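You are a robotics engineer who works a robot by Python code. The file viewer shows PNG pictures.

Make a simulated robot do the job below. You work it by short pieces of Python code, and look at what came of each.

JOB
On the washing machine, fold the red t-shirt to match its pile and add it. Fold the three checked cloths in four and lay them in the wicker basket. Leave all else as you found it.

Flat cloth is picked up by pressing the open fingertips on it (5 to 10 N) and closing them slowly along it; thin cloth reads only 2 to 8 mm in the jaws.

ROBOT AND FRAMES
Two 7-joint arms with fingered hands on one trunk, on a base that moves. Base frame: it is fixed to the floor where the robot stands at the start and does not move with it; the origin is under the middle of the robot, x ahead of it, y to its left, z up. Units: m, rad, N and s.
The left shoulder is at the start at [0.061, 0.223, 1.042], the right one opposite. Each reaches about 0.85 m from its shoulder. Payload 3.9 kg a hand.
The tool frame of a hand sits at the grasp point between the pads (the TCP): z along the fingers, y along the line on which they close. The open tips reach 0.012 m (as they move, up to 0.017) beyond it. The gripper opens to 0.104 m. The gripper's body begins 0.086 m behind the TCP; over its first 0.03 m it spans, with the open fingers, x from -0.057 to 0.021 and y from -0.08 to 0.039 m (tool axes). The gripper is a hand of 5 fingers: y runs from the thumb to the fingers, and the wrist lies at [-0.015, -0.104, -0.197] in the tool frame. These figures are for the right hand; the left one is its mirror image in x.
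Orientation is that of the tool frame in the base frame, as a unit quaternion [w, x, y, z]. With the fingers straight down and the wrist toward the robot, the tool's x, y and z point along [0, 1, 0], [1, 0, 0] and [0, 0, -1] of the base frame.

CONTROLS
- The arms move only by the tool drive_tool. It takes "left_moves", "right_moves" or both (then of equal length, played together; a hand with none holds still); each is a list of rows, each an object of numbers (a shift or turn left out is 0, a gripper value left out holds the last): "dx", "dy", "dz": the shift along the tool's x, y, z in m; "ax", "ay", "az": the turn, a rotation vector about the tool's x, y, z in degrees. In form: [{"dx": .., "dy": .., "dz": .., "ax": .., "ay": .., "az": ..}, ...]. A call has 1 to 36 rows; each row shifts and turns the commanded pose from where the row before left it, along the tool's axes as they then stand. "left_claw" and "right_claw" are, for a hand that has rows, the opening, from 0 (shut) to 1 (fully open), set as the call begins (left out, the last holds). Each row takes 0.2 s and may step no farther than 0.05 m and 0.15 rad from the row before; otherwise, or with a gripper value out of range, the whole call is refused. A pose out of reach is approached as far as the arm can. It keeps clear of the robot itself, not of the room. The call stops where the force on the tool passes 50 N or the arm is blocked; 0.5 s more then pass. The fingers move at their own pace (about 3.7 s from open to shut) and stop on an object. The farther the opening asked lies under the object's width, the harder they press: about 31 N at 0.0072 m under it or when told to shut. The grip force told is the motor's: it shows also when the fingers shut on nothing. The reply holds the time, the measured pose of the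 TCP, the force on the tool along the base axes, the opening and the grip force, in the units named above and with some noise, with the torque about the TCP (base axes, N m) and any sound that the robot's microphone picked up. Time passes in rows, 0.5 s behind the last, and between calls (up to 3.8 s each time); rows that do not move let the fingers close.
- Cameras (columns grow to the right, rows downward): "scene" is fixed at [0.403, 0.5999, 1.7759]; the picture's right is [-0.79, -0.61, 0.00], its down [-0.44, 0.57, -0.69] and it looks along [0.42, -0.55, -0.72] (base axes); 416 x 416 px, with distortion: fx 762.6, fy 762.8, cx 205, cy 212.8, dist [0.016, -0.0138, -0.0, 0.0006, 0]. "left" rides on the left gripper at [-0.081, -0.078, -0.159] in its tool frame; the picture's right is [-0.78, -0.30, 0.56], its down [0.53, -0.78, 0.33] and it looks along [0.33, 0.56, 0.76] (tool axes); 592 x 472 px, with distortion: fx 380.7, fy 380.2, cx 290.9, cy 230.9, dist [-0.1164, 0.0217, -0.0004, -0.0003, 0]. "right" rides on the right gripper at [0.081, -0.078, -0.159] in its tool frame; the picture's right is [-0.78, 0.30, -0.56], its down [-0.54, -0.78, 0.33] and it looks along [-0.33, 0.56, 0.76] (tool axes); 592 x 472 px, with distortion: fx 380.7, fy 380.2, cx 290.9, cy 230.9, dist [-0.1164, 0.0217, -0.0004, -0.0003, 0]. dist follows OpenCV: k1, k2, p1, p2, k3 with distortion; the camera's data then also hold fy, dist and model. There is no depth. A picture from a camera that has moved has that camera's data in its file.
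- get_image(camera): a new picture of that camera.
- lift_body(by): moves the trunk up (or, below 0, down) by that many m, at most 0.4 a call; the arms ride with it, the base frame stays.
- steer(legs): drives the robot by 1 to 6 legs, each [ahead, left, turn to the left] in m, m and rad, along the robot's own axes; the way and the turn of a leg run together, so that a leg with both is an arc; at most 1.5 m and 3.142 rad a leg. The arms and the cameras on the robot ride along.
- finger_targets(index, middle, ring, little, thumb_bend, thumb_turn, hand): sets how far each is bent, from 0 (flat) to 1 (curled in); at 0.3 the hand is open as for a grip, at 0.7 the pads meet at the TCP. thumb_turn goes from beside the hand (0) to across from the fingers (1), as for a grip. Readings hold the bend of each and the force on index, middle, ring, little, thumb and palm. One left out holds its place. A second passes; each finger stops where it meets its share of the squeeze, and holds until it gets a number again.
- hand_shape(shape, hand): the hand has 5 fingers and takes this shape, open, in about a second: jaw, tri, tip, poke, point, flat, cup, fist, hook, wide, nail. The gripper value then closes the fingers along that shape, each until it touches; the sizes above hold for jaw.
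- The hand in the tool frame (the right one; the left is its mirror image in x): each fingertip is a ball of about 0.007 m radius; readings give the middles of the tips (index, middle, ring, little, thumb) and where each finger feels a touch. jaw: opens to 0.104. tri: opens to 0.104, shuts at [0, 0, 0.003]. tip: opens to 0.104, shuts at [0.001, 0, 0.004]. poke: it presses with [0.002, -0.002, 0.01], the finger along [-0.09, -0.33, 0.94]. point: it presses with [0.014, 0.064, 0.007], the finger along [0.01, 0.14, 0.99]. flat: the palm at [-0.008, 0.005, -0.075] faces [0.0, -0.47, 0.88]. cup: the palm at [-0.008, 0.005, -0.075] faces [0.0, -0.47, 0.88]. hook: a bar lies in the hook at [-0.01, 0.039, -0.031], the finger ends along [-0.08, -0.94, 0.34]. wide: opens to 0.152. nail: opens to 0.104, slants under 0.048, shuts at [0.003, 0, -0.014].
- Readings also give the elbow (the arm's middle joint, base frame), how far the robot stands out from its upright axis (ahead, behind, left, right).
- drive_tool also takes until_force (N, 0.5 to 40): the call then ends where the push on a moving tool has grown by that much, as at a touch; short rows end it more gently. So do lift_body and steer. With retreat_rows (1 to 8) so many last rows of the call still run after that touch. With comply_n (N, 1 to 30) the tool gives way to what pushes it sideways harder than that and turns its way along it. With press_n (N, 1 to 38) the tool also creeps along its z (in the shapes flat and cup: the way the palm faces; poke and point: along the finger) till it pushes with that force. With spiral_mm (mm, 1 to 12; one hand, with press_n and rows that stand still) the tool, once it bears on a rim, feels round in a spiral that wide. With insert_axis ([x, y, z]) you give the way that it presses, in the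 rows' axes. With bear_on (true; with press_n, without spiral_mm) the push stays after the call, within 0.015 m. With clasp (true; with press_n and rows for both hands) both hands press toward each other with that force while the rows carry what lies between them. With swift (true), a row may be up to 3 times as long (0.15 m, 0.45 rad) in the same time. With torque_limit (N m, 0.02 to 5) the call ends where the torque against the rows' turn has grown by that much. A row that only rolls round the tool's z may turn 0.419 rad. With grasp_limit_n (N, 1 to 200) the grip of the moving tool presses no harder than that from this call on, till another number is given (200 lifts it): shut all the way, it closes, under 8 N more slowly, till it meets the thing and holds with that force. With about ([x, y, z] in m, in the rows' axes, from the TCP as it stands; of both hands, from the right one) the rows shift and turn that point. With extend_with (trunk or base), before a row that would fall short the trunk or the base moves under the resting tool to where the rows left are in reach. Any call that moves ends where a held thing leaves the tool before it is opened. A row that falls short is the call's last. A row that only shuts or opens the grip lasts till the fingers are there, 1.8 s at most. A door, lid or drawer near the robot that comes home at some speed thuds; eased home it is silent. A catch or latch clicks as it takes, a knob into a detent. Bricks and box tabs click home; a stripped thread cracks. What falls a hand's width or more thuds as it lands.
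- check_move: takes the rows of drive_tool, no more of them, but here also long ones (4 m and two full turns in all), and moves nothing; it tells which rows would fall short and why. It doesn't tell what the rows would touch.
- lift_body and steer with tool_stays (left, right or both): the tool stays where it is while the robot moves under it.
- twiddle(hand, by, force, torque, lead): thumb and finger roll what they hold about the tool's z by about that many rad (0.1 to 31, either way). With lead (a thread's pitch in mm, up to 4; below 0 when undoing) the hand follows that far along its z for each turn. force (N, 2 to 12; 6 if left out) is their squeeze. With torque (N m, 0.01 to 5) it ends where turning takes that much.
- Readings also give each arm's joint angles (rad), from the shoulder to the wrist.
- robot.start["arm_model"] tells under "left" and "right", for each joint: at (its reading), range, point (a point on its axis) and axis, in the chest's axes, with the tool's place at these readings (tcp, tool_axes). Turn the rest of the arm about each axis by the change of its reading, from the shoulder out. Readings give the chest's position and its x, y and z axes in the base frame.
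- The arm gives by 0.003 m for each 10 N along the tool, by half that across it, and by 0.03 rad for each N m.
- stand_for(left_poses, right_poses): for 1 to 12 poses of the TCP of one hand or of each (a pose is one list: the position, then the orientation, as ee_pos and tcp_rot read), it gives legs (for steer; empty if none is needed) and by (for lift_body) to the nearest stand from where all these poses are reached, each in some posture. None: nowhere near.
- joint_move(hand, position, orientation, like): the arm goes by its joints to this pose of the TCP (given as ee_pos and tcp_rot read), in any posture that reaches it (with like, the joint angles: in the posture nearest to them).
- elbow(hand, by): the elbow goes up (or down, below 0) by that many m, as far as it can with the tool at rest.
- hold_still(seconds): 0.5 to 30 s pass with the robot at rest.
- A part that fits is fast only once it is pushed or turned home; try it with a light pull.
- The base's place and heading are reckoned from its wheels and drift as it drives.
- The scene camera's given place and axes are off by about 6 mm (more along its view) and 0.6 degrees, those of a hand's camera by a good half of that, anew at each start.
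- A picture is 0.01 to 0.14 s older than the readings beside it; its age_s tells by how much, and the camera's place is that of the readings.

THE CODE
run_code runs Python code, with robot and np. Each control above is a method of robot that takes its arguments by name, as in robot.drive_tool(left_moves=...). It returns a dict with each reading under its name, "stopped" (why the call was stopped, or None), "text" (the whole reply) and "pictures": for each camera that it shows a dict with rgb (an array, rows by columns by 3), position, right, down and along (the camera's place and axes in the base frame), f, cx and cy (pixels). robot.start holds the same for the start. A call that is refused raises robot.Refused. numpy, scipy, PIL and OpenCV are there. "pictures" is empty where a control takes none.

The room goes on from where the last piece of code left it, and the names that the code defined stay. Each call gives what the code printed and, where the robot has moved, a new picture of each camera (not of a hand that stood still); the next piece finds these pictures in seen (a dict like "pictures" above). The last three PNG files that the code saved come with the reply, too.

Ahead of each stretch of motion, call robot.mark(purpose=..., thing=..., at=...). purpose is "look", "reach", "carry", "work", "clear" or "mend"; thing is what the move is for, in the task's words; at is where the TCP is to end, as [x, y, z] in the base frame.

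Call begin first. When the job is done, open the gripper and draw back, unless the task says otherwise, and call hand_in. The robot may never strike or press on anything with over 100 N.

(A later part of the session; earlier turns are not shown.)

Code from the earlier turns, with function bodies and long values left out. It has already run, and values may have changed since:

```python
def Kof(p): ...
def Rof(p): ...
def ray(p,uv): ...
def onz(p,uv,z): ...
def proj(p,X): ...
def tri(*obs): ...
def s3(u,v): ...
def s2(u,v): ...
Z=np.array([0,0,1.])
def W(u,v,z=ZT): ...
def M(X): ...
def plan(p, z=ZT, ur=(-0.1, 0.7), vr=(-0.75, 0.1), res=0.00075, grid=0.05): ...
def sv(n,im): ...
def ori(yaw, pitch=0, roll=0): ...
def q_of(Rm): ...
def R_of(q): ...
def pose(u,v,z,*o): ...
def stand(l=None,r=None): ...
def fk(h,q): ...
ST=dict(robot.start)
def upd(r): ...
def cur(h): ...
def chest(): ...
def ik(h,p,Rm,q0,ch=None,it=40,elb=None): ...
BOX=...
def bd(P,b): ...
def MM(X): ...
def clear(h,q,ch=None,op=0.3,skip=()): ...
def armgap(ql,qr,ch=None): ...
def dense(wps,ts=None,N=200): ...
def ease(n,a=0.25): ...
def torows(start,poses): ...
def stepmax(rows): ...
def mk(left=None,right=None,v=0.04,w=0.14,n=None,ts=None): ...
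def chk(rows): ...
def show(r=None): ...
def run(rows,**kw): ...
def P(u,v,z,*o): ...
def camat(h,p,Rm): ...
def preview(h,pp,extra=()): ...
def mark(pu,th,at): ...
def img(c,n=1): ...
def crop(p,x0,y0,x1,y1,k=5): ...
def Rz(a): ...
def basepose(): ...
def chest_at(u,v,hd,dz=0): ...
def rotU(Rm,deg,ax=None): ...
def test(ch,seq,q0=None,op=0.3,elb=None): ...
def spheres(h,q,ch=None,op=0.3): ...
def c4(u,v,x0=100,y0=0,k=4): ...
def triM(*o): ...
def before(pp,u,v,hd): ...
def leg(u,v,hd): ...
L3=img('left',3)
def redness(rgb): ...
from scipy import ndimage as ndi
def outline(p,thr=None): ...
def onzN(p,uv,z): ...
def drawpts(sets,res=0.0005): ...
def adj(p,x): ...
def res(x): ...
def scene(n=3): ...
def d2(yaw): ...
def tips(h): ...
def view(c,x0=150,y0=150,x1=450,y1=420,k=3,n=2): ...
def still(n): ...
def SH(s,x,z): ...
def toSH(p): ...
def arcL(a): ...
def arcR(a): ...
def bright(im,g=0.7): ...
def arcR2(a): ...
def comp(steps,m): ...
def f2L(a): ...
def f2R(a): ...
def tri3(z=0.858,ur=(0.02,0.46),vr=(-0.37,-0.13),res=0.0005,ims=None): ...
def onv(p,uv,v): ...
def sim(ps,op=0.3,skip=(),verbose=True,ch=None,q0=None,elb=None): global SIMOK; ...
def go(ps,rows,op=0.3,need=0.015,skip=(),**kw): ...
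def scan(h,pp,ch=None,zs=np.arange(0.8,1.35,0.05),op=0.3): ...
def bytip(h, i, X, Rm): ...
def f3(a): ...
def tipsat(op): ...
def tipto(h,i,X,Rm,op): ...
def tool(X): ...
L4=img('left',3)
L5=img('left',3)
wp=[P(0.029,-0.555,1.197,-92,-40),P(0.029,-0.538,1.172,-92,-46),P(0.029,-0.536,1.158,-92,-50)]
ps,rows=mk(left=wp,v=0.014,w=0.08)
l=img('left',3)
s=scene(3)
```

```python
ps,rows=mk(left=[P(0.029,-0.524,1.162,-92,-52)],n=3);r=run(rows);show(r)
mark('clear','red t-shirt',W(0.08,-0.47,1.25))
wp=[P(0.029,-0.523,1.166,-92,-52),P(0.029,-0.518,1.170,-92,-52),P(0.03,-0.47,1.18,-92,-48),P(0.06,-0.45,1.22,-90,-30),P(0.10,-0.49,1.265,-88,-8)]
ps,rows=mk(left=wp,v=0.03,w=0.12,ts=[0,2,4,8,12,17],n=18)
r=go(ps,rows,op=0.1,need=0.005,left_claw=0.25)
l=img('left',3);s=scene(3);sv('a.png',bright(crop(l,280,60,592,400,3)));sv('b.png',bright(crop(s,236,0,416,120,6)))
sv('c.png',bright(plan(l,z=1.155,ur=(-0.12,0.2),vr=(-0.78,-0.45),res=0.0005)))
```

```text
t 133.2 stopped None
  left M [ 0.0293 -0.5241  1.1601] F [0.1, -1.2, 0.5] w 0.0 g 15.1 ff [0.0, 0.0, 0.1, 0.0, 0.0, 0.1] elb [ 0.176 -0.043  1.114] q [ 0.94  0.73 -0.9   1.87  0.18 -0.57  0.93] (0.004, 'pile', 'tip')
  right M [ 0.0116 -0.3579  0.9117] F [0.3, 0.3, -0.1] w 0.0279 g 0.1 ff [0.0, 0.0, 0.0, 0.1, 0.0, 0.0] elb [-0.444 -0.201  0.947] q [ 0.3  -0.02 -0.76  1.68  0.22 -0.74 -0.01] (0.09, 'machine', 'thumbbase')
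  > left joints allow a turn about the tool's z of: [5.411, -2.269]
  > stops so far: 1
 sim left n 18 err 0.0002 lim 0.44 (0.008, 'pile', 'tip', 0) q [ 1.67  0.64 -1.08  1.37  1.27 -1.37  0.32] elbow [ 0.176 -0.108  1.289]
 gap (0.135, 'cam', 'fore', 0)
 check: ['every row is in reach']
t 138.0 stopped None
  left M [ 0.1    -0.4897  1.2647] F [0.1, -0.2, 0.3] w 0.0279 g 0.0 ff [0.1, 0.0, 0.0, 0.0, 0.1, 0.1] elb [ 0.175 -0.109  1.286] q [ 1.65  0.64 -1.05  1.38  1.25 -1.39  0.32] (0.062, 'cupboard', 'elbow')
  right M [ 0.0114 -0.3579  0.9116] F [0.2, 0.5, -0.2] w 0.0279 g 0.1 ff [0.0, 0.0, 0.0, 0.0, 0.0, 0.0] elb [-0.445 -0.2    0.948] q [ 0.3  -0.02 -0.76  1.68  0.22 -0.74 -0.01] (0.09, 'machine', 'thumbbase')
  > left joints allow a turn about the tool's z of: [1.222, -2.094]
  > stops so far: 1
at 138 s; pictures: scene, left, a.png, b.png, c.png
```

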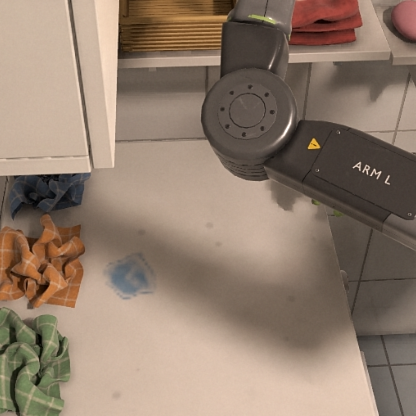

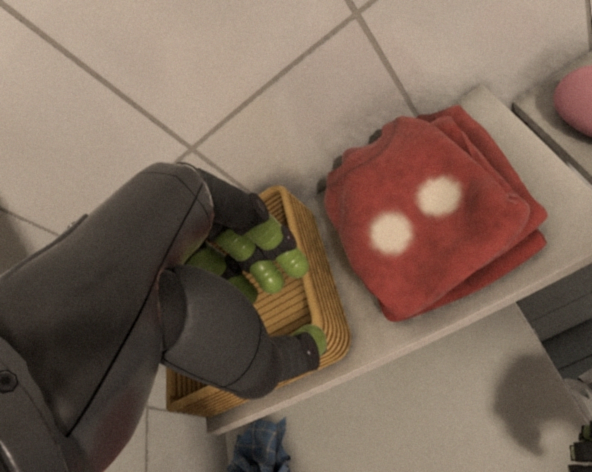

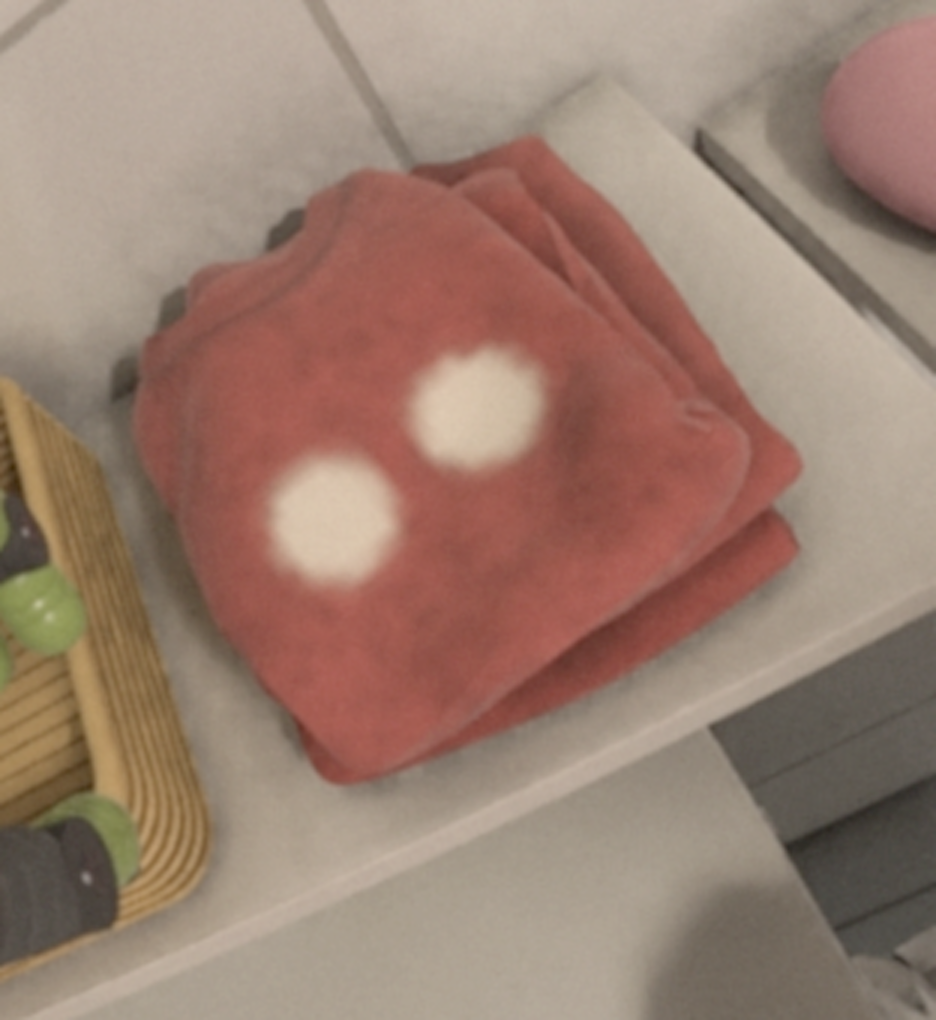

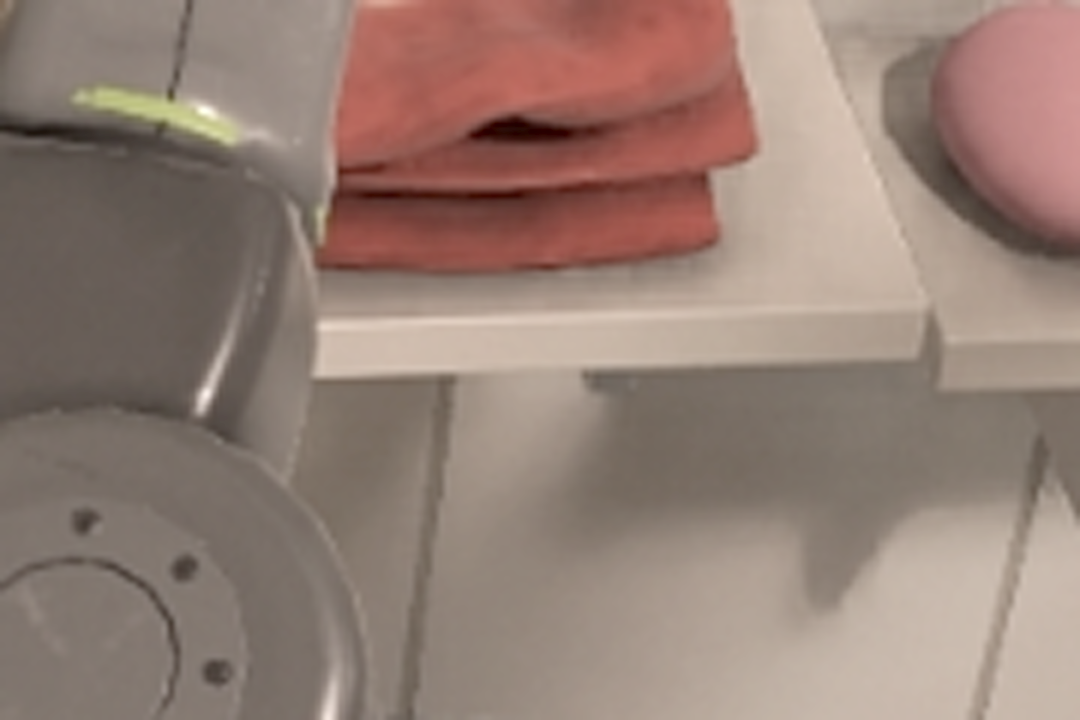

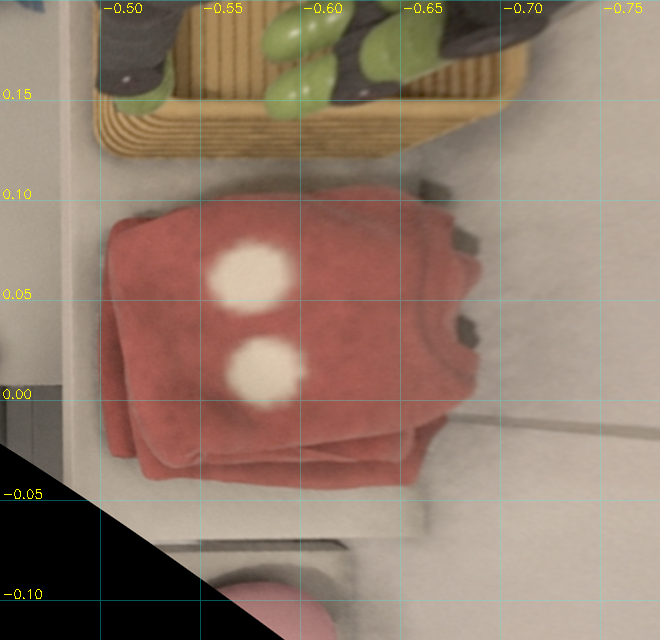

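```python
LA=l
mark('work','red t-shirt',W(0.03,-0.596,1.09))
r=upd(robot.hand_shape(shape='flat',hand='left'));print(ST['left_fingertips'])
PALM=np.array([0.008,0.005,-0.075]);PN=np.array([0,-0.47,0.88])
print((np.array(ST['left_fingertips'])-PALM)@PN,(np.array(ST['left_fingertips'])-PALM)@[0,0.88,0.47])
def palm(u,v,z,*o): Rm=ori(*o);return W(u,v,z)-Rm@PALM,Rm
ps,rows=mk(left=[palm(0.045,-0.555,1.275,-90,-22),palm(0.037,-0.562,1.225,-90,-27)],v=0.025)
r=go(ps,rows,op=0,need=0.0)
print(tips('left'))
l=img('left',3);sv('a.png',bright(crop(l,250,130,592,472,3)))
```

```text
[[-0.0111, 0.0945, -0.022], [0.0101, 0.1023, -0.0155], [0.032, 0.0932, -0.0194], [0.0541, 0.0702, -0.0302], [-0.0461, 0.0538, -0.0461]]
[0.0046 0.0066 0.0075 0.0088 0.0025] [0.1037 0.1136 0.1037 0.0784 0.0565]
 sim left n 10 err 0.0002 lim 0.64 (0.008, 'pile', 'tip', 9) q [ 1.35  0.51 -1.13  1.44  0.8  -0.87  0.56] elbow [ 0.15  -0.138  1.2  ]
 gap (0.211, 'thumbbase', 'knuck', 9)
 check: ['every row is in reach']
t 141.5 stopped None
  left M [ 0.0298 -0.5909  1.1561] F [0.0, -0.6, 0.1] w 0.0 g 0.2 ff [0.1, 0.0, 0.0, 0.0, 0.1, 0.0] elb [ 0.15  -0.139  1.2  ] q [ 1.35  0.52 -1.12  1.45  0.8  -0.88  0.57] (0.002, 'pile', 'tip')
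  right M [ 0.0115 -0.3579  0.9118] F [0.0, 0.5, -0.2] w 0.0279 g 0.1 ff [0.0, 0.0, 0.0, 0.0, 0.0, 0.0] elb [-0.445 -0.2    0.947] q [ 0.3  -0.02 -0.76  1.68  0.22 -0.74 -0.01] (0.091, 'machine', 'thumbbase')
  > left joints allow a turn about the tool's z of: [1.396, -2.269]
  > stops so far: 1
[[ 0.0173 -0.6664  1.2217]
 [ 0.0412 -0.6775  1.2197]
 [ 0.062  -0.6678  1.2215]
 [ 0.0843 -0.6421  1.2225]
 [-0.0118 -0.6209  1.2238]]
at 141 s; pictures: scene, left, a.png
```

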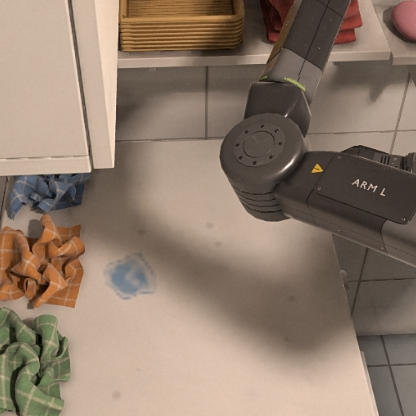

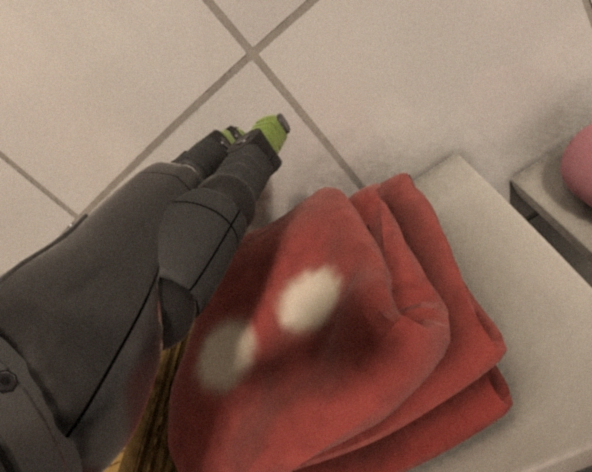

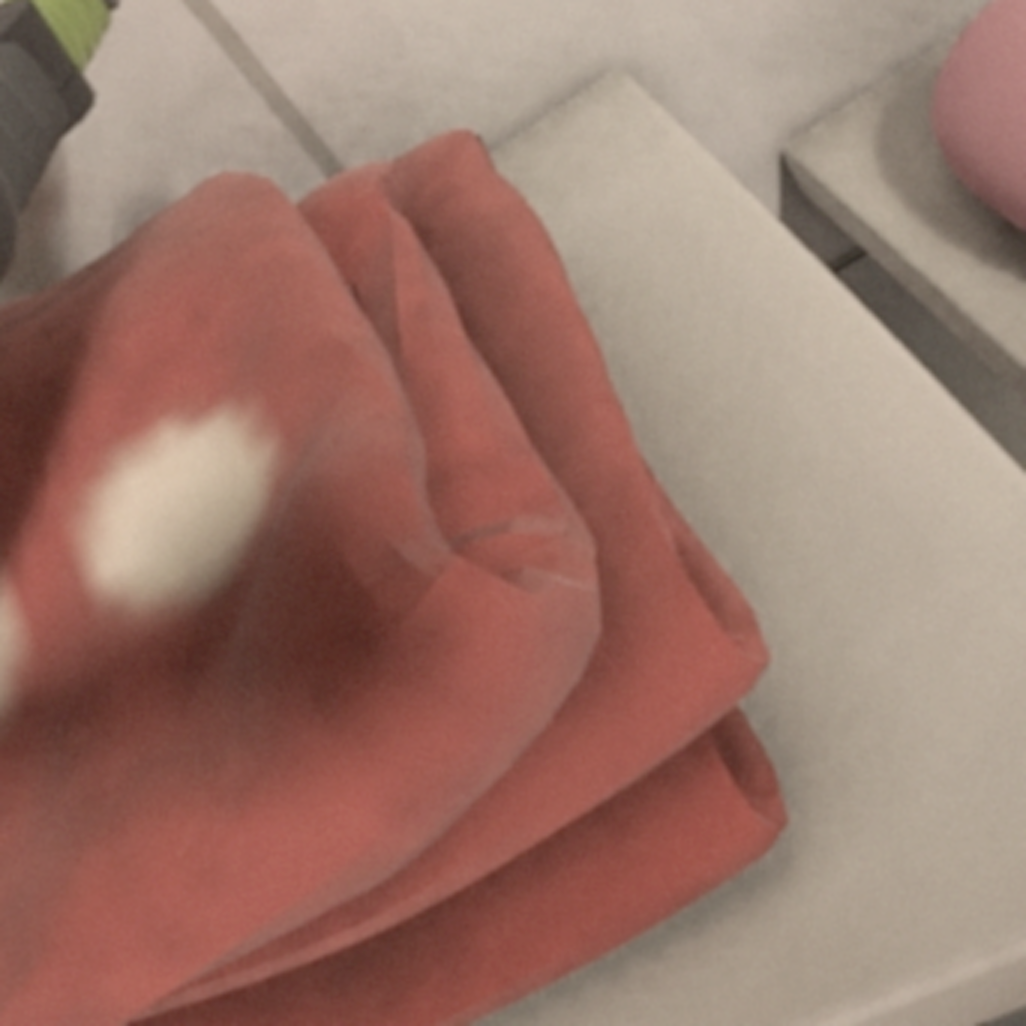

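```python
LB=l
def blobs(p,box):
    a=p['rgb'].astype(float);x0,y0,x1,y1=box;m=(redness(p['rgb'])<0.17)[y0:y1,x0:x1];lab,n=ndi.label(m);out=[]
    for i in range(1,n+1):
        k=lab==i
        if k.sum()>150 and not(k[0].any() or k[-1].any() or k[:,0].any() or k[:,-1].any()): c=ndi.center_of_mass(k);out.append((c[1]+x0,c[0]+y0))
    return sorted(out)
A=blobs(LA,(345,150,490,280));B=blobs(LB,(185,245,365,410));print(A,B)
for a,b in zip(A,B): print(triM((LA,a),(LB,b)))
print('pile corner',triM((LA,(547,215)),(LB,(506,349))),'pile far',triM((LA,(460,106)),(LB,(408,174))),'mine shoulder',triM((LA,(402,117)),(LB,(328,188))),'mine corner',triM((LA,(529,208)),(LB,(449,335))))
p,Rm=cur('left');r=run({'left':torows((p,Rm),[(p-Z*0.006*(i+1),Rm) for i in range(13)])},until_force=8);show(r);print(tips('left'))
```

```text
[(np.float64(390.53592814371257), np.float64(232.63922155688624)), (np.float64(438.7148347425058), np.float64(196.0392006149116))] [(np.float64(225.67818873142068), np.float64(354.6450051849291)), (np.float64(308.879680998613), np.float64(300.02149791955617))]
(array([ 0.0582, -0.5632,  1.171 ]), [0.0001, 0.0001])
(array([ 0.0142, -0.5742,  1.1652]), [0.0, 0.0])
pile corner (array([-0.0456, -0.5391,  1.1235]), [0.0004, 0.0004]) pile far (array([-0.0485, -0.6788,  1.1302]), [0.0005, 0.0005]) mine shoulder (array([ 0.0021, -0.6908,  1.1496]), [0.0009, 0.0009]) mine corner (array([-0.0331, -0.5357,  1.1516]), [0.0001, 0.0001])
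t 145.2 stopped stopped in row 13 (left hand): the force on the tool changed by as much as was asked; the commanded pose now lies on the row's line, as far along as the tool got
  left M [ 0.0294 -0.5923  1.0919] F [1.1, -0.3, 4.1] w 0.0959 g 0.0 ff [0.0, 0.0, 0.1, 0.0, 0.0, 0.0] elb [ 0.149 -0.129  1.167] q [ 1.24  0.52 -1.15  1.44  0.69 -0.77  0.62] (-0.026, 'pile', 'thumbbase')
  right M [ 0.0115 -0.3579  0.9117] F [0.2, 0.5, -0.2] w 0.0279 g 0.1 ff [0.1, 0.0, 0.1, 0.0, 0.0, 0.0] elb [-0.444 -0.201  0.946] q [ 0.31 -0.02 -0.76  1.68  0.22 -0.74 -0.01] (0.09, 'machine', 'thumbbase')
  > left joints allow a turn about the tool's z of: [1.571, -2.269]
  > stops so far: 1
  > stopped in row 13 (left hand): the force on the tool changed by as much as was asked; the commanded pose now lies on the row's line, as far along as the tool got
[[ 0.0173 -0.6663  1.1573]
 [ 0.0408 -0.6783  1.1564]
 [ 0.0622 -0.6678  1.1576]
 [ 0.0847 -0.642   1.1598]
 [-0.0095 -0.6218  1.16  ]]
at 145 s; pictures: scene, left
```

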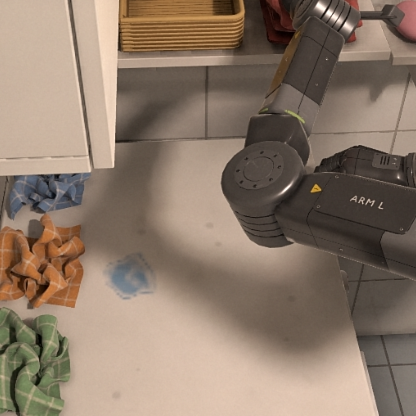

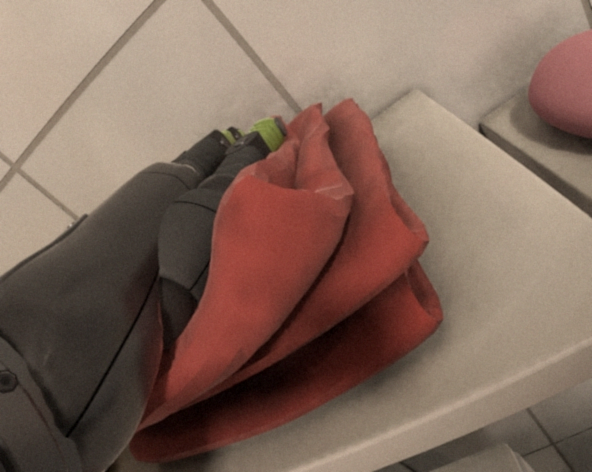

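```python
r=upd(robot.hold_still(seconds=1.0));print(ST['left_wrist_force'])
mark('clear','red t-shirt',W(0.10,-0.47,1.22))
ps,rows=mk(left=[palm(0.037,-0.563,1.20,-90,-27),palm(0.06,-0.50,1.27,-90,-20),P(0.10,-0.47,1.225,-86,-12)],v=0.03)
r=go(ps,rows,op=0,need=-0.03)
l=img('left',3);s=scene(3);LC=l;sv('a.png',bright(crop(l,280,20,592,360,3)));sv('b.png',bright(crop(s,236,0,416,120,6)))
```

```text
[-0.3, -0.7, 3.5]
 sim left n 11 err 0.0001 lim 0.72 (-0.027, 'pile', 'tip', 1) q [ 1.54  0.76 -1.07  1.6   1.18 -1.28  0.46] elbow [ 0.197 -0.074  1.256]
 gap (0.168, 'fore', 'knuck', 0)
 check: ['every row is in reach']
t 150.0 stopped None
  left M [ 0.0985 -0.4705  1.2236] F [0.1, -0.5, 0.2] w 0.0959 g 0.1 ff [0.0, 0.0, 0.0, 0.1, 0.0, 0.1] elb [ 0.196 -0.075  1.255] q [ 1.53  0.76 -1.06  1.62  1.17 -1.29  0.46] (0.049, 'cupboard', 'elbow')
  right M [ 0.0114 -0.358   0.9116] F [0.2, 0.5, -0.1] w 0.0279 g 0.1 ff [0.0, 0.0, 0.0, 0.1, 0.0, 0.0] elb [-0.445 -0.2    0.947] q [ 0.3  -0.02 -0.76  1.69  0.22 -0.74 -0.01] (0.091, 'machine', 'thumbbase')
  > left joints allow a turn about the tool's z of: [1.745, -2.443]
  > stops so far: 1
at 150 s; pictures: scene, left, a.png, b.png
```

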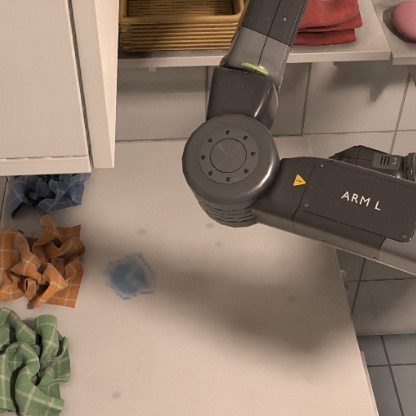

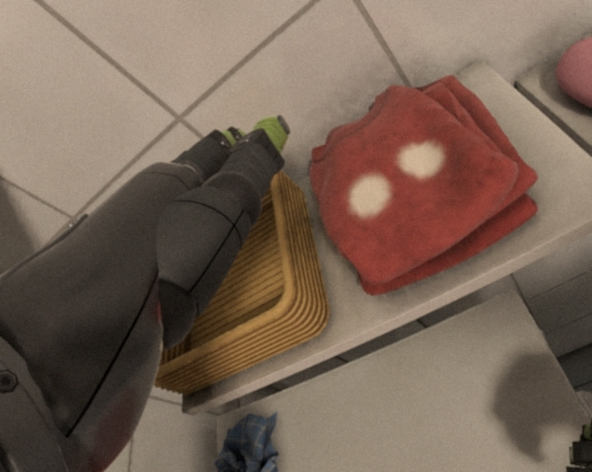

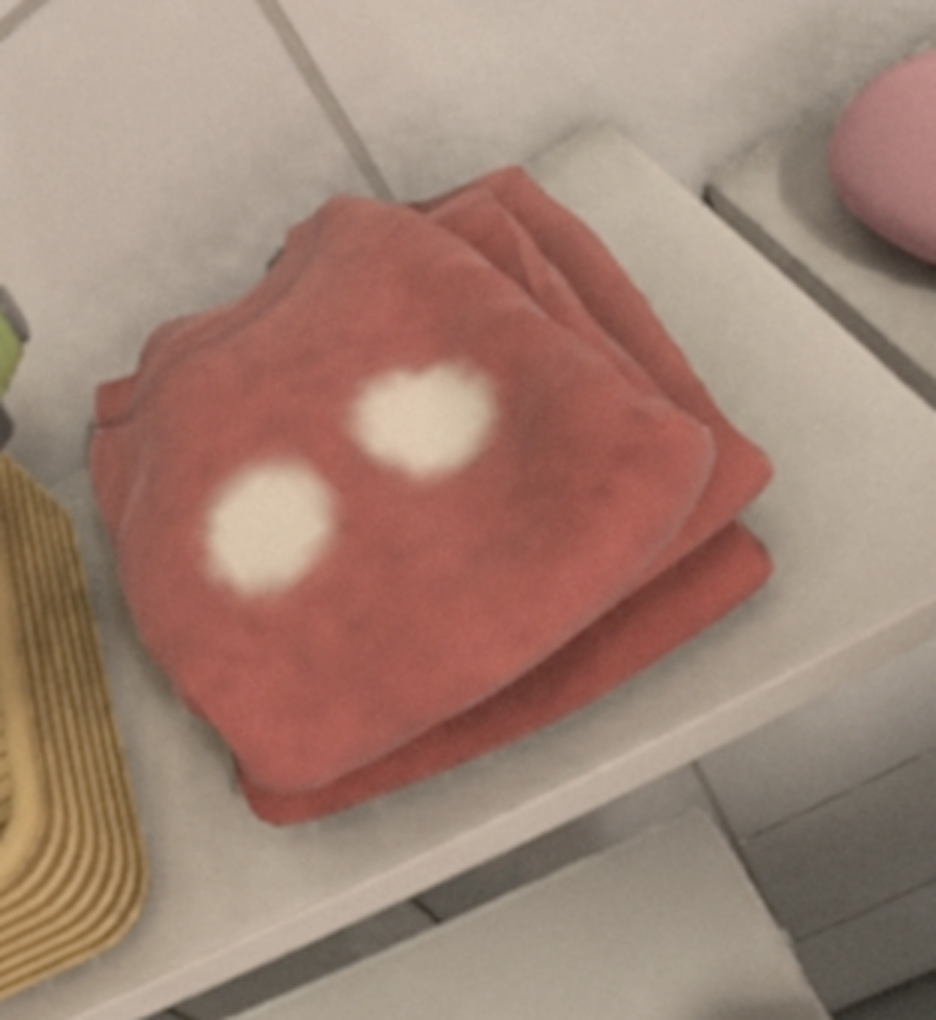

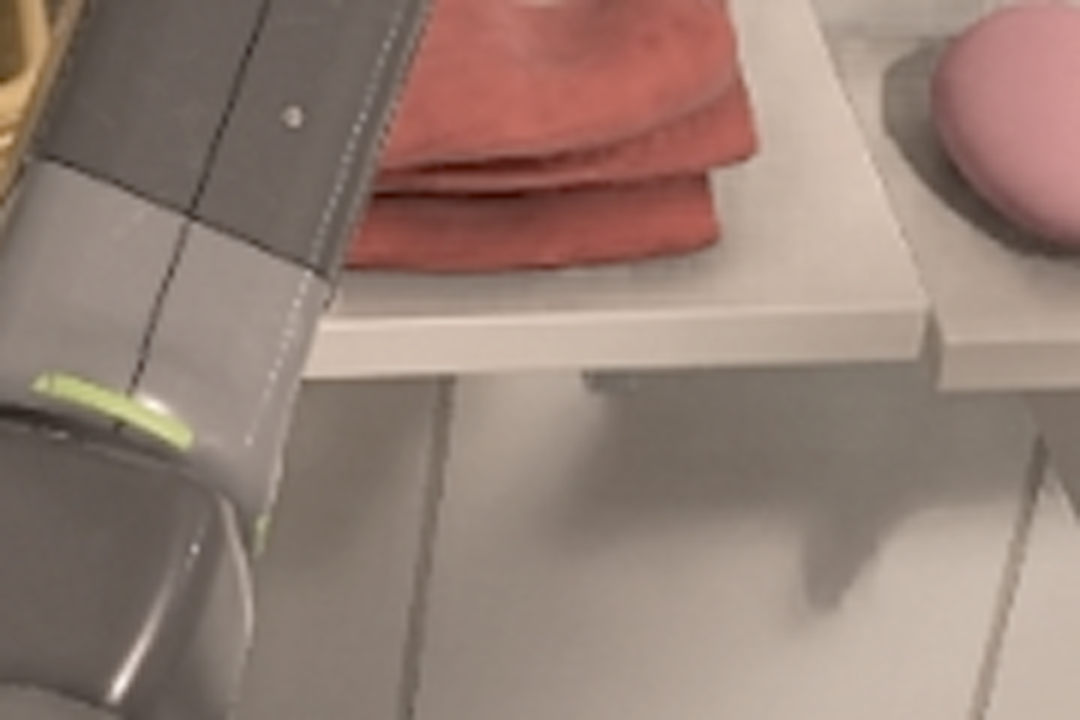

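```python
sv('a.png',np.hstack([bright(plan(LC,z=1.15,ur=(-0.08,0.16),vr=(-0.74,-0.48),res=0.0005)),bright(plan(L5,z=1.13,ur=(-0.08,0.16),vr=(-0.74,-0.48),res=0.0005))]))
sv('b.png',np.hstack([bright(plan(L4,z=1.158,ur=(0.1,0.38),vr=(-0.74,-0.48),res=0.0005)),bright(plan(LC,z=1.158,ur=(0.1,0.38),vr=(-0.74,-0.48),res=0.0005))]))
sv('c.png',np.hstack([bright(crop(L3,230,50,410,230,4),0.6),bright(plan(L3,z=0.853,ur=(0.38,0.596),vr=(-0.61,-0.39),res=0.0003),0.6)[:720]]))
```

```text
at 150 s; pictures: a.png, b.png, c.png
```

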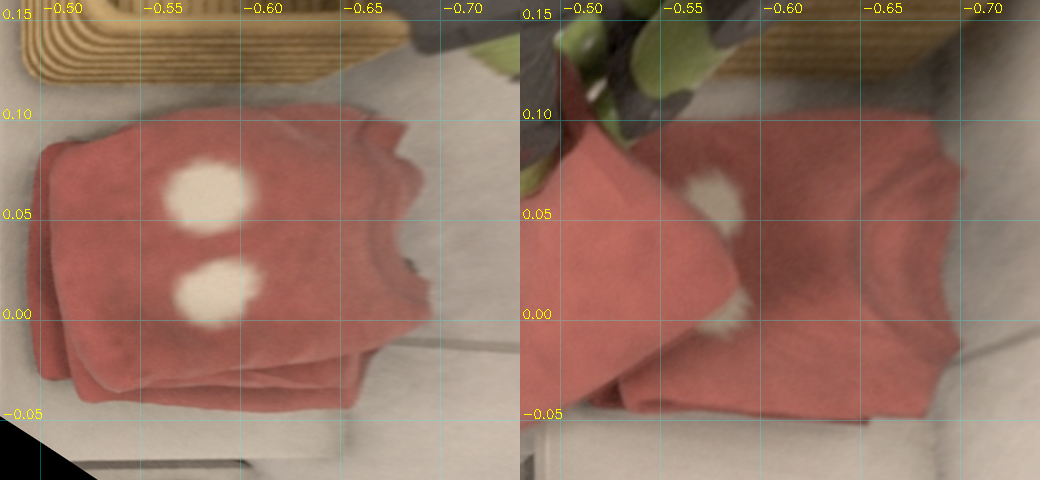

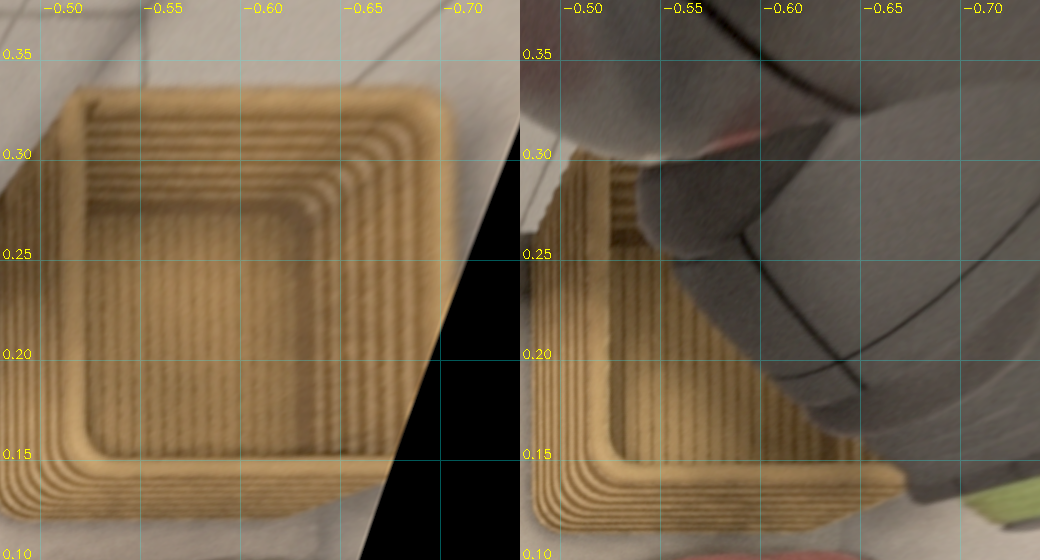

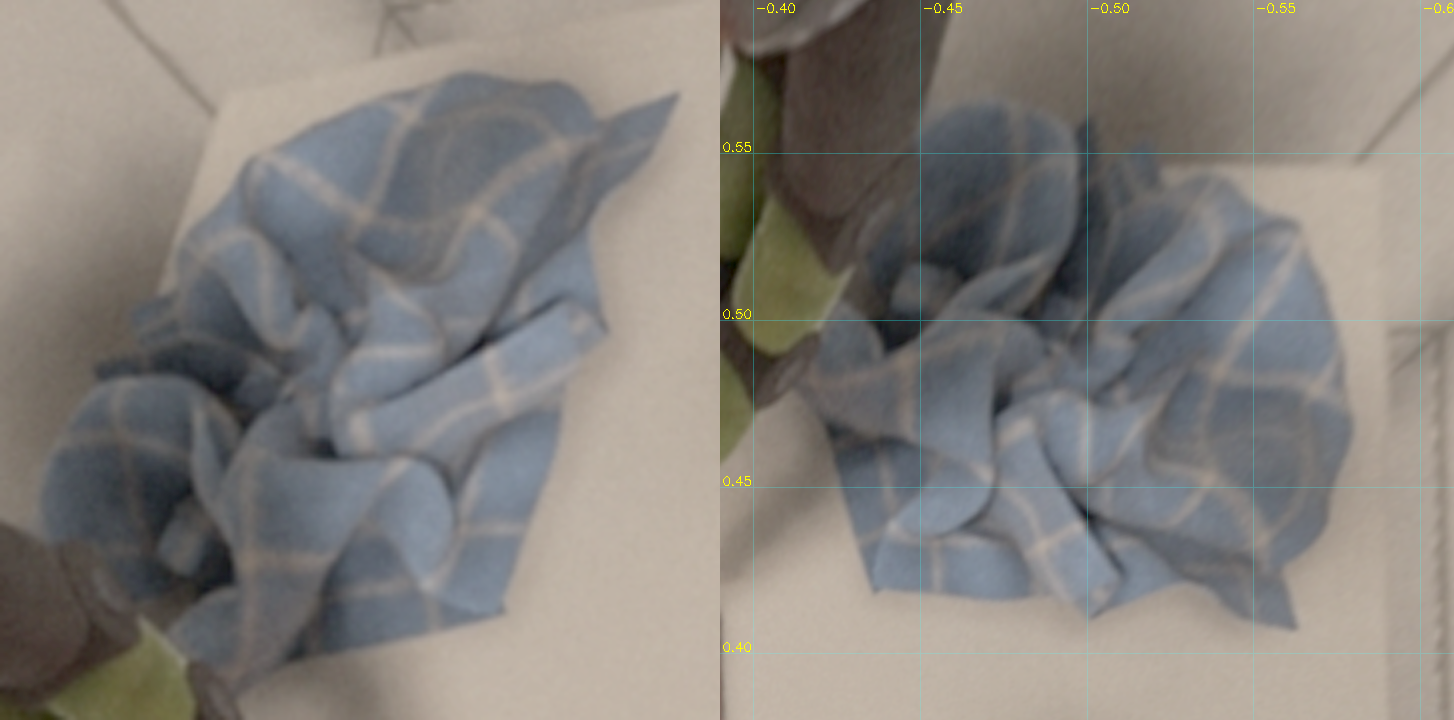

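```python
BOX['pile']=([-0.05,-0.72,1.09],[0.11,-0.505,1.17])
mark('reach','blue checked cloth',W(0.425,-0.455,0.862))
r=upd(robot.hand_shape(shape='tri',hand='left'));print(ST['left_fingertips'])
ps,rows=mk(left=[P(0.17,-0.40,1.20,-75,-22),P(0.28,-0.385,1.125,-60,-30)],v=0.04)
r=go(ps,rows,op=0.6,left_claw=0.25)
if r:
    cp,cR=chest();ok=True
    for dz in(-0.06,-0.12,-0.18):
        ch=(cp+dz*Z-dz*0.25*cR[:,0],cR);p,Rm=cur('left');q,e=ik('left',p+dz*Z,Rm,ST['left_joint angles'],ch);q2,e2=ik('right',*cur('right'),ST['right_joint angles'],ch)
        print(clear('left',q,ch),clear('right',q2,ch));ok&=min(clear('left',q,ch)[0],clear('right',q2,ch)[0])>0.02
    if ok: r=upd(robot.lift_body(by=-0.18,tool_stays='right'));show(r);print(M(ST['chest position']),ST['chest axes'],ST['trunk travel left (down, up)'])
```

```text
[[-0.0093, 0.0576, 0.0033], [0.0093, 0.0603, 0.0034], [0.0245, -0.0081, -0.0493], [0.0384, -0.0077, -0.0561], [-0.0095, -0.0515, 0.0044]]
 sim left n 8 err 0.0000 lim 0.55 (0.035, 'cupboard', 'elbow', 2) q [ 1.11  1.24 -1.04  1.86  0.57 -0.85  0.99] elbow [0.228 0.086 1.208]
 gap (0.235, 'cam', 'knuck', 7)
 check: ['every row is in reach']
t 153.0 stopped None
  left M [ 0.2804 -0.3845  1.1267] F [-0.1, -0.6, -0.3] w 0.0248 g 0.0 ff [0.0, 0.0, 0.1, 0.1, 0.0, 0.0] elb [0.227 0.085 1.209] q [ 1.11  1.24 -1.03  1.87  0.57 -0.86  0.98] (0.07, 'cupboard', 'palm')
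  right M [ 0.0113 -0.3577  0.9118] F [0.2, 0.5, -0.3] w 0.0279 g 0.1 ff [0.0, 0.0, 0.0, 0.1, 0.0, 0.0] elb [-0.444 -0.202  0.945] q [ 0.31 -0.02 -0.75  1.69  0.22 -0.75 -0.01] (0.09, 'machine', 'thumbbase')
  > left joints allow a turn about the tool's z of: [3.316, -2.443]
  > stops so far: 1
(0.089, 'shelf1', 'tip') (0.089, 'machine', 'thumbbase')
(0.098, 'shelf1', 'fing') (0.089, 'machine', 'thumbbase')
(0.112, 'machine', 'thumbbase') (0.089, 'machine', 'thumbbase')
t 156.4 stopped None
  left M [ 0.2801 -0.3843  0.9472] F [-0.3, -0.3, -0.2] w 0.0252 g 0.0 ff [0.0, 0.0, 0.1, 0.0, 0.0, 0.0] elb [0.232 0.075 0.981] q [ 0.77  1.23 -0.45  2.02  0.59 -0.99  0.84] (0.071, 'sink', 'elbow')
  right M [ 0.0117 -0.3575  0.9127] F [0.3, 0.2, -0.2] w 0.0279 g 0.0 ff [0.1, 0.0, 0.0, 0.1, 0.0, 0.0] elb [-0.353 -0.26   0.792] q [ 0.63 -0.21 -0.7   2.06  0.16 -1.38  0.07] (0.091, 'machine', 'thumbbase')
  > stops so far: 1
[-0.2997 -0.02    1.0714] [[0.887, -0.4376, -0.1474], [0.4421, 0.8969, -0.0023], [0.1333, -0.0631, 0.9891]] [-0.188, 0.203]
at 156 s; pictures: scene, left
```

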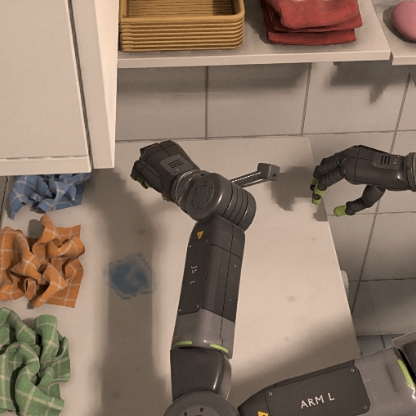

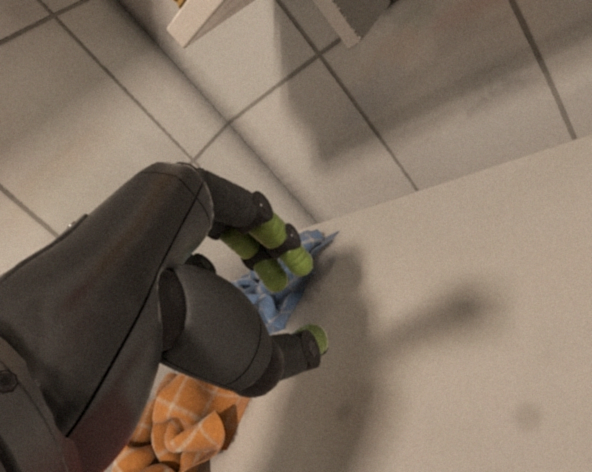

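```python
ps,rows=mk(left=[P(0.415,-0.425,0.925,-65,-3)],v=0.03)
r=go(ps,rows,op=0.25)
l=img('left',4);s=scene(4);print(ST['left_fingertips'])
def gam(im,g=0.6): return bright(im,g)
sv('a.png',gam(crop(l,220,100,480,360,4)))
sv('b.png',np.hstack([gam(plan(p,z=0.851,ur=(0.38,0.56),vr=(-0.58,-0.39),res=0.0004,grid=0.02)) for p in(l,L3,s)]))
```

```text
sim left n 6 err 0.0002 lim 0.57 (0.064, 'machine', 'elbow', 2) q [ 1.41  0.84 -0.67  0.95  1.03 -1.26 -0.08] elbow [ 0.225 -0.076  1.012]
 gap (0.126, 'cam', 'knuck', 0)
 check: ['every row is in reach']
t 158.0 stopped None
  left M [ 0.4147 -0.4246  0.9248] F [-0.3, -0.3, 0.3] w 0.0252 g 0.1 ff [0.0, 0.1, 0.0, 0.0, 0.1, 0.0] elb [ 0.223 -0.077  1.011] q [ 1.4   0.84 -0.64  0.96  1.02 -1.28 -0.08] (0.092, 'machine', 'elbow')
  right M [ 0.0111 -0.3579  0.9118] F [0.1, 0.5, -0.1] w 0.0279 g 0.0 ff [0.1, 0.0, 0.0, 0.0, 0.0, 0.0] elb [-0.353 -0.26   0.791] q [ 0.63 -0.21 -0.7   2.07  0.16 -1.38  0.07] (0.091, 'machine', 'thumbbase')
  > left joints allow a turn about the tool's z of: [0.524, -1.571]
  > stops so far: 1
[[-0.0092, 0.0195, 0.0044], [0.0093, 0.0202, 0.0045], [0.0251, -0.0067, -0.0554], [0.0368, -0.0077, -0.0606], [-0.0001, -0.0207, 0.0036]]
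at 158 s; pictures: scene, left, a.png, b.png
```

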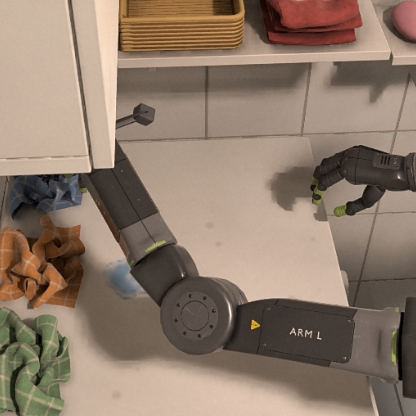

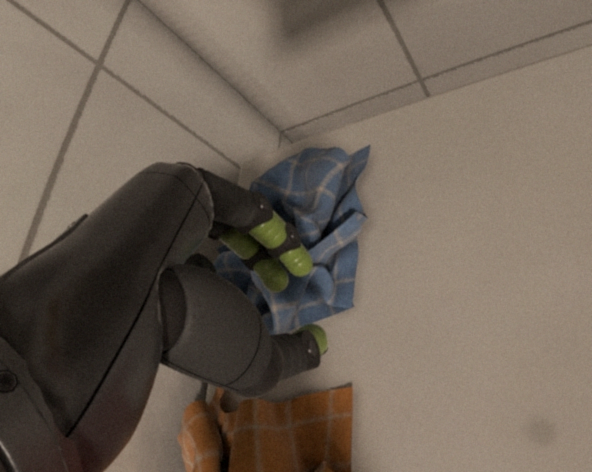

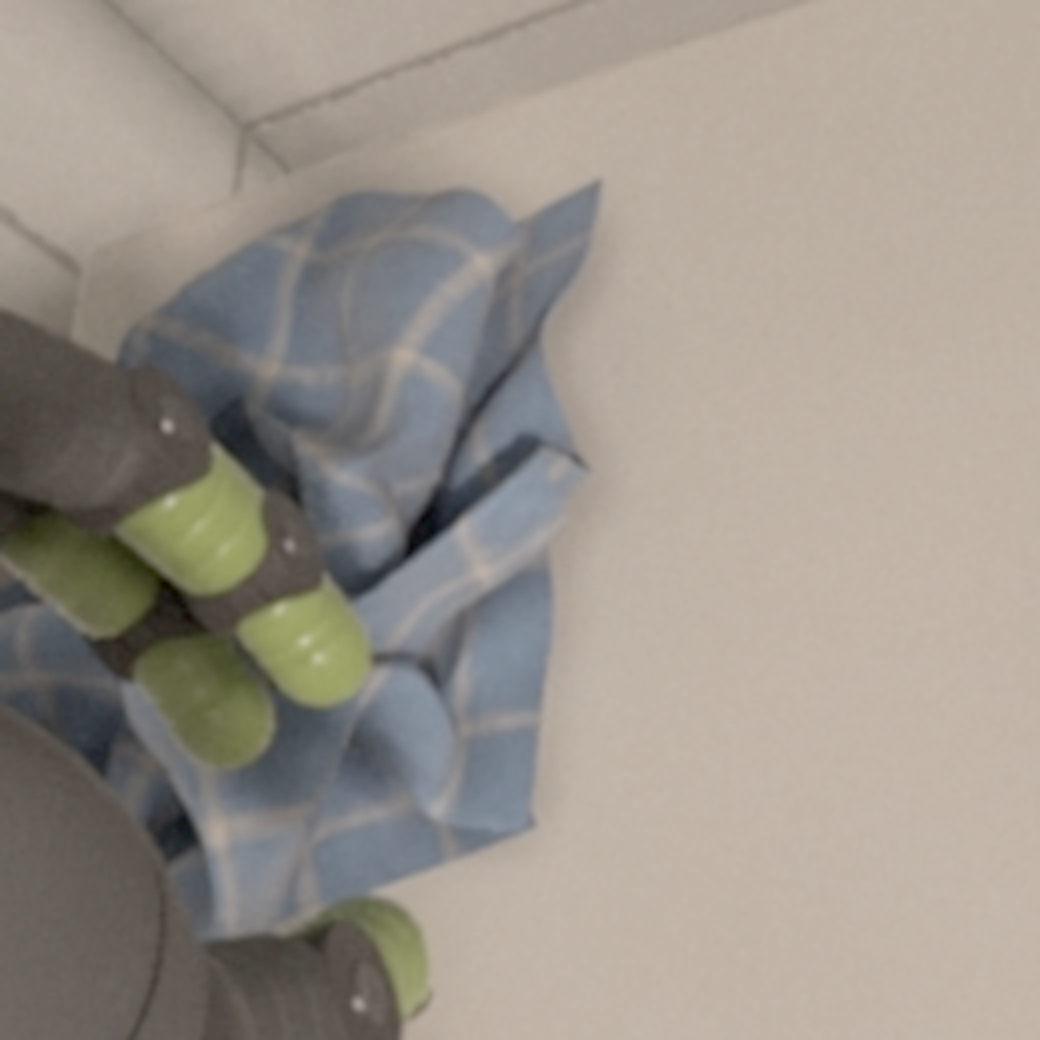

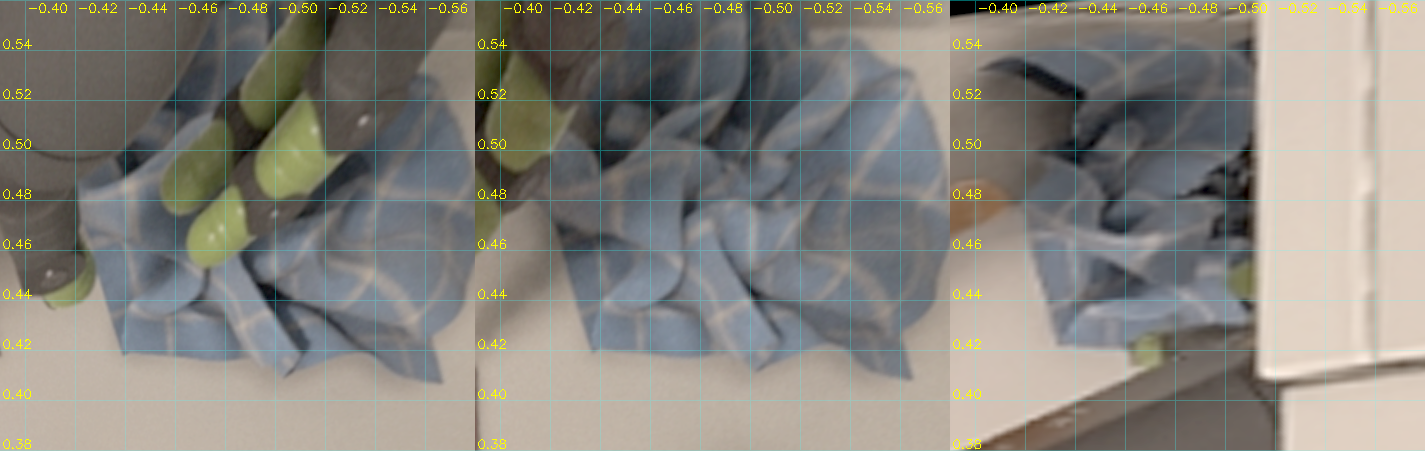

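```python
def pinch(hs,n=5,F=6,lim=8,steps=None,m=6):
    r=run({h:still(n) for h in hs},press_n=F,grasp_limit_n=lim);show(r)
    if min(ST[h+'_wrist_force'][2] for h in hs)<0.5*F:
        r=run({h:still(3) for h in hs},press_n=F);show(r)
        if min(ST[h+'_wrist_force'][2] for h in hs)<0.5*F: print('no contact');return None
    r=run({h:comp((steps or {}).get(h,[]),m) for h in hs},press_n=F,**{h+'_claw':0 for h in hs});show(r)
    for h in hs: print(h,ST[h+'_fingertips'])
    return r
tg=P(0.4297,-0.455,0.867,-72,-1,4)
ps,rows=mk(left=[P(0.427,-0.448,0.895,-71,-1,3),tg],v=0.015)
r=go(ps,rows,op=0.2,left_claw=0.2);print(tips('left'))
a0=gam(view('left',220,200,420,400,k=3))
if r: r=pinch(['left'])
sv('a.png',np.hstack([a0,gam(view('left',220,200,420,400,k=3))]))
```

```text
sim left n 6 err 0.0000 lim 0.58 (0.06, 'machine', 'thumbbase', 5) q [ 1.46  0.69 -0.68  0.62  1.02 -1.14 -0.38] elbow [ 0.204 -0.124  1.012]
 gap (0.155, 'upper', 'cam', 5)
 check: ['every row is in reach']
t 159.6 stopped None
  left M [ 0.4314 -0.4557  0.8667] F [-0.2, -0.1, 0.9] w 0.0197 g 0.0 ff [0.0, 0.0, 0.1, 0.0, 0.0, 0.0] elb [ 0.203 -0.123  1.011] q [ 1.45  0.7  -0.67  0.64  1.   -1.14 -0.38] (0.062, 'machine', 'thumbbase')
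  right M [ 0.0113 -0.358   0.9117] F [0.2, 0.5, 0.0] w 0.0279 g 0.0 ff [0.0, 0.0, 0.0, 0.0, 0.0, 0.0] elb [-0.353 -0.26   0.791] q [ 0.63 -0.21 -0.7   2.07  0.16 -1.38  0.07] (0.091, 'machine', 'thumbbase')
  > left joints allow a turn about the tool's z of: [0.175, -1.396]
  > stops so far: 1
[[ 0.4288 -0.4738  0.8627]
 [ 0.4458 -0.4687  0.8631]
 [ 0.4486 -0.4418  0.9237]
 [ 0.4581 -0.4372  0.9312]
 [ 0.4259 -0.4388  0.863 ]]
t 161.2 stopped None
  left M [ 0.4321 -0.4553  0.8641] F [-0.1, 0.2, 4.9] w 0.0194 g 0.1 ff [0.1, 0.0, 0.0, 0.0, 0.0, 0.1] elb [ 0.203 -0.122  1.01 ] q [ 1.44  0.7  -0.66  0.63  1.01 -1.13 -0.38] (0.059, 'machine', 'thumbbase')
  right M [ 0.0111 -0.358   0.9117] F [0.2, 0.6, 0.1] w 0.0279 g 0.0 ff [0.1, 0.1, 0.0, 0.0, 0.0, 0.0] elb [-0.353 -0.26   0.791] q [ 0.63 -0.21 -0.7   2.06  0.16 -1.38  0.07] (0.091, 'machine', 'thumbbase')
  > left joints allow a turn about the tool's z of: [0.175, -1.396]
  > stops so far: 1
t 164.2 stopped None
  left M [ 0.432  -0.4553  0.8643] F [0.9, 0.7, 6.1] w 0.0 g 7.7 ff [0.0, 0.0, 0.0, 0.0, 0.1, 0.0] elb [ 0.203 -0.122  1.01 ] q [ 1.44  0.7  -0.66  0.64  1.   -1.13 -0.38] (0.059, 'machine', 'thumbbase')
  right M [ 0.0111 -0.358   0.9118] F [0.3, 0.6, 0.0] w 0.0279 g 0.0 ff [0.1, 0.1, 0.0, 0.0, 0.0, 0.0] elb [-0.353 -0.26   0.791] q [ 0.63 -0.21 -0.7   2.06  0.16 -1.38  0.07] (0.091, 'machine', 'thumbbase')
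  > left joints allow a turn about the tool's z of: [0.175, -1.396]
  > stops so far: 1
left [[-0.009, 0.0004, 0.0031], [0.007, 0.0054, 0.0063], [0.0248, -0.0047, -0.0649], [0.0363, -0.0063, -0.0697], [-0.001, -0.0069, 0.0043]]
at 164 s; pictures: scene, left, a.png
```

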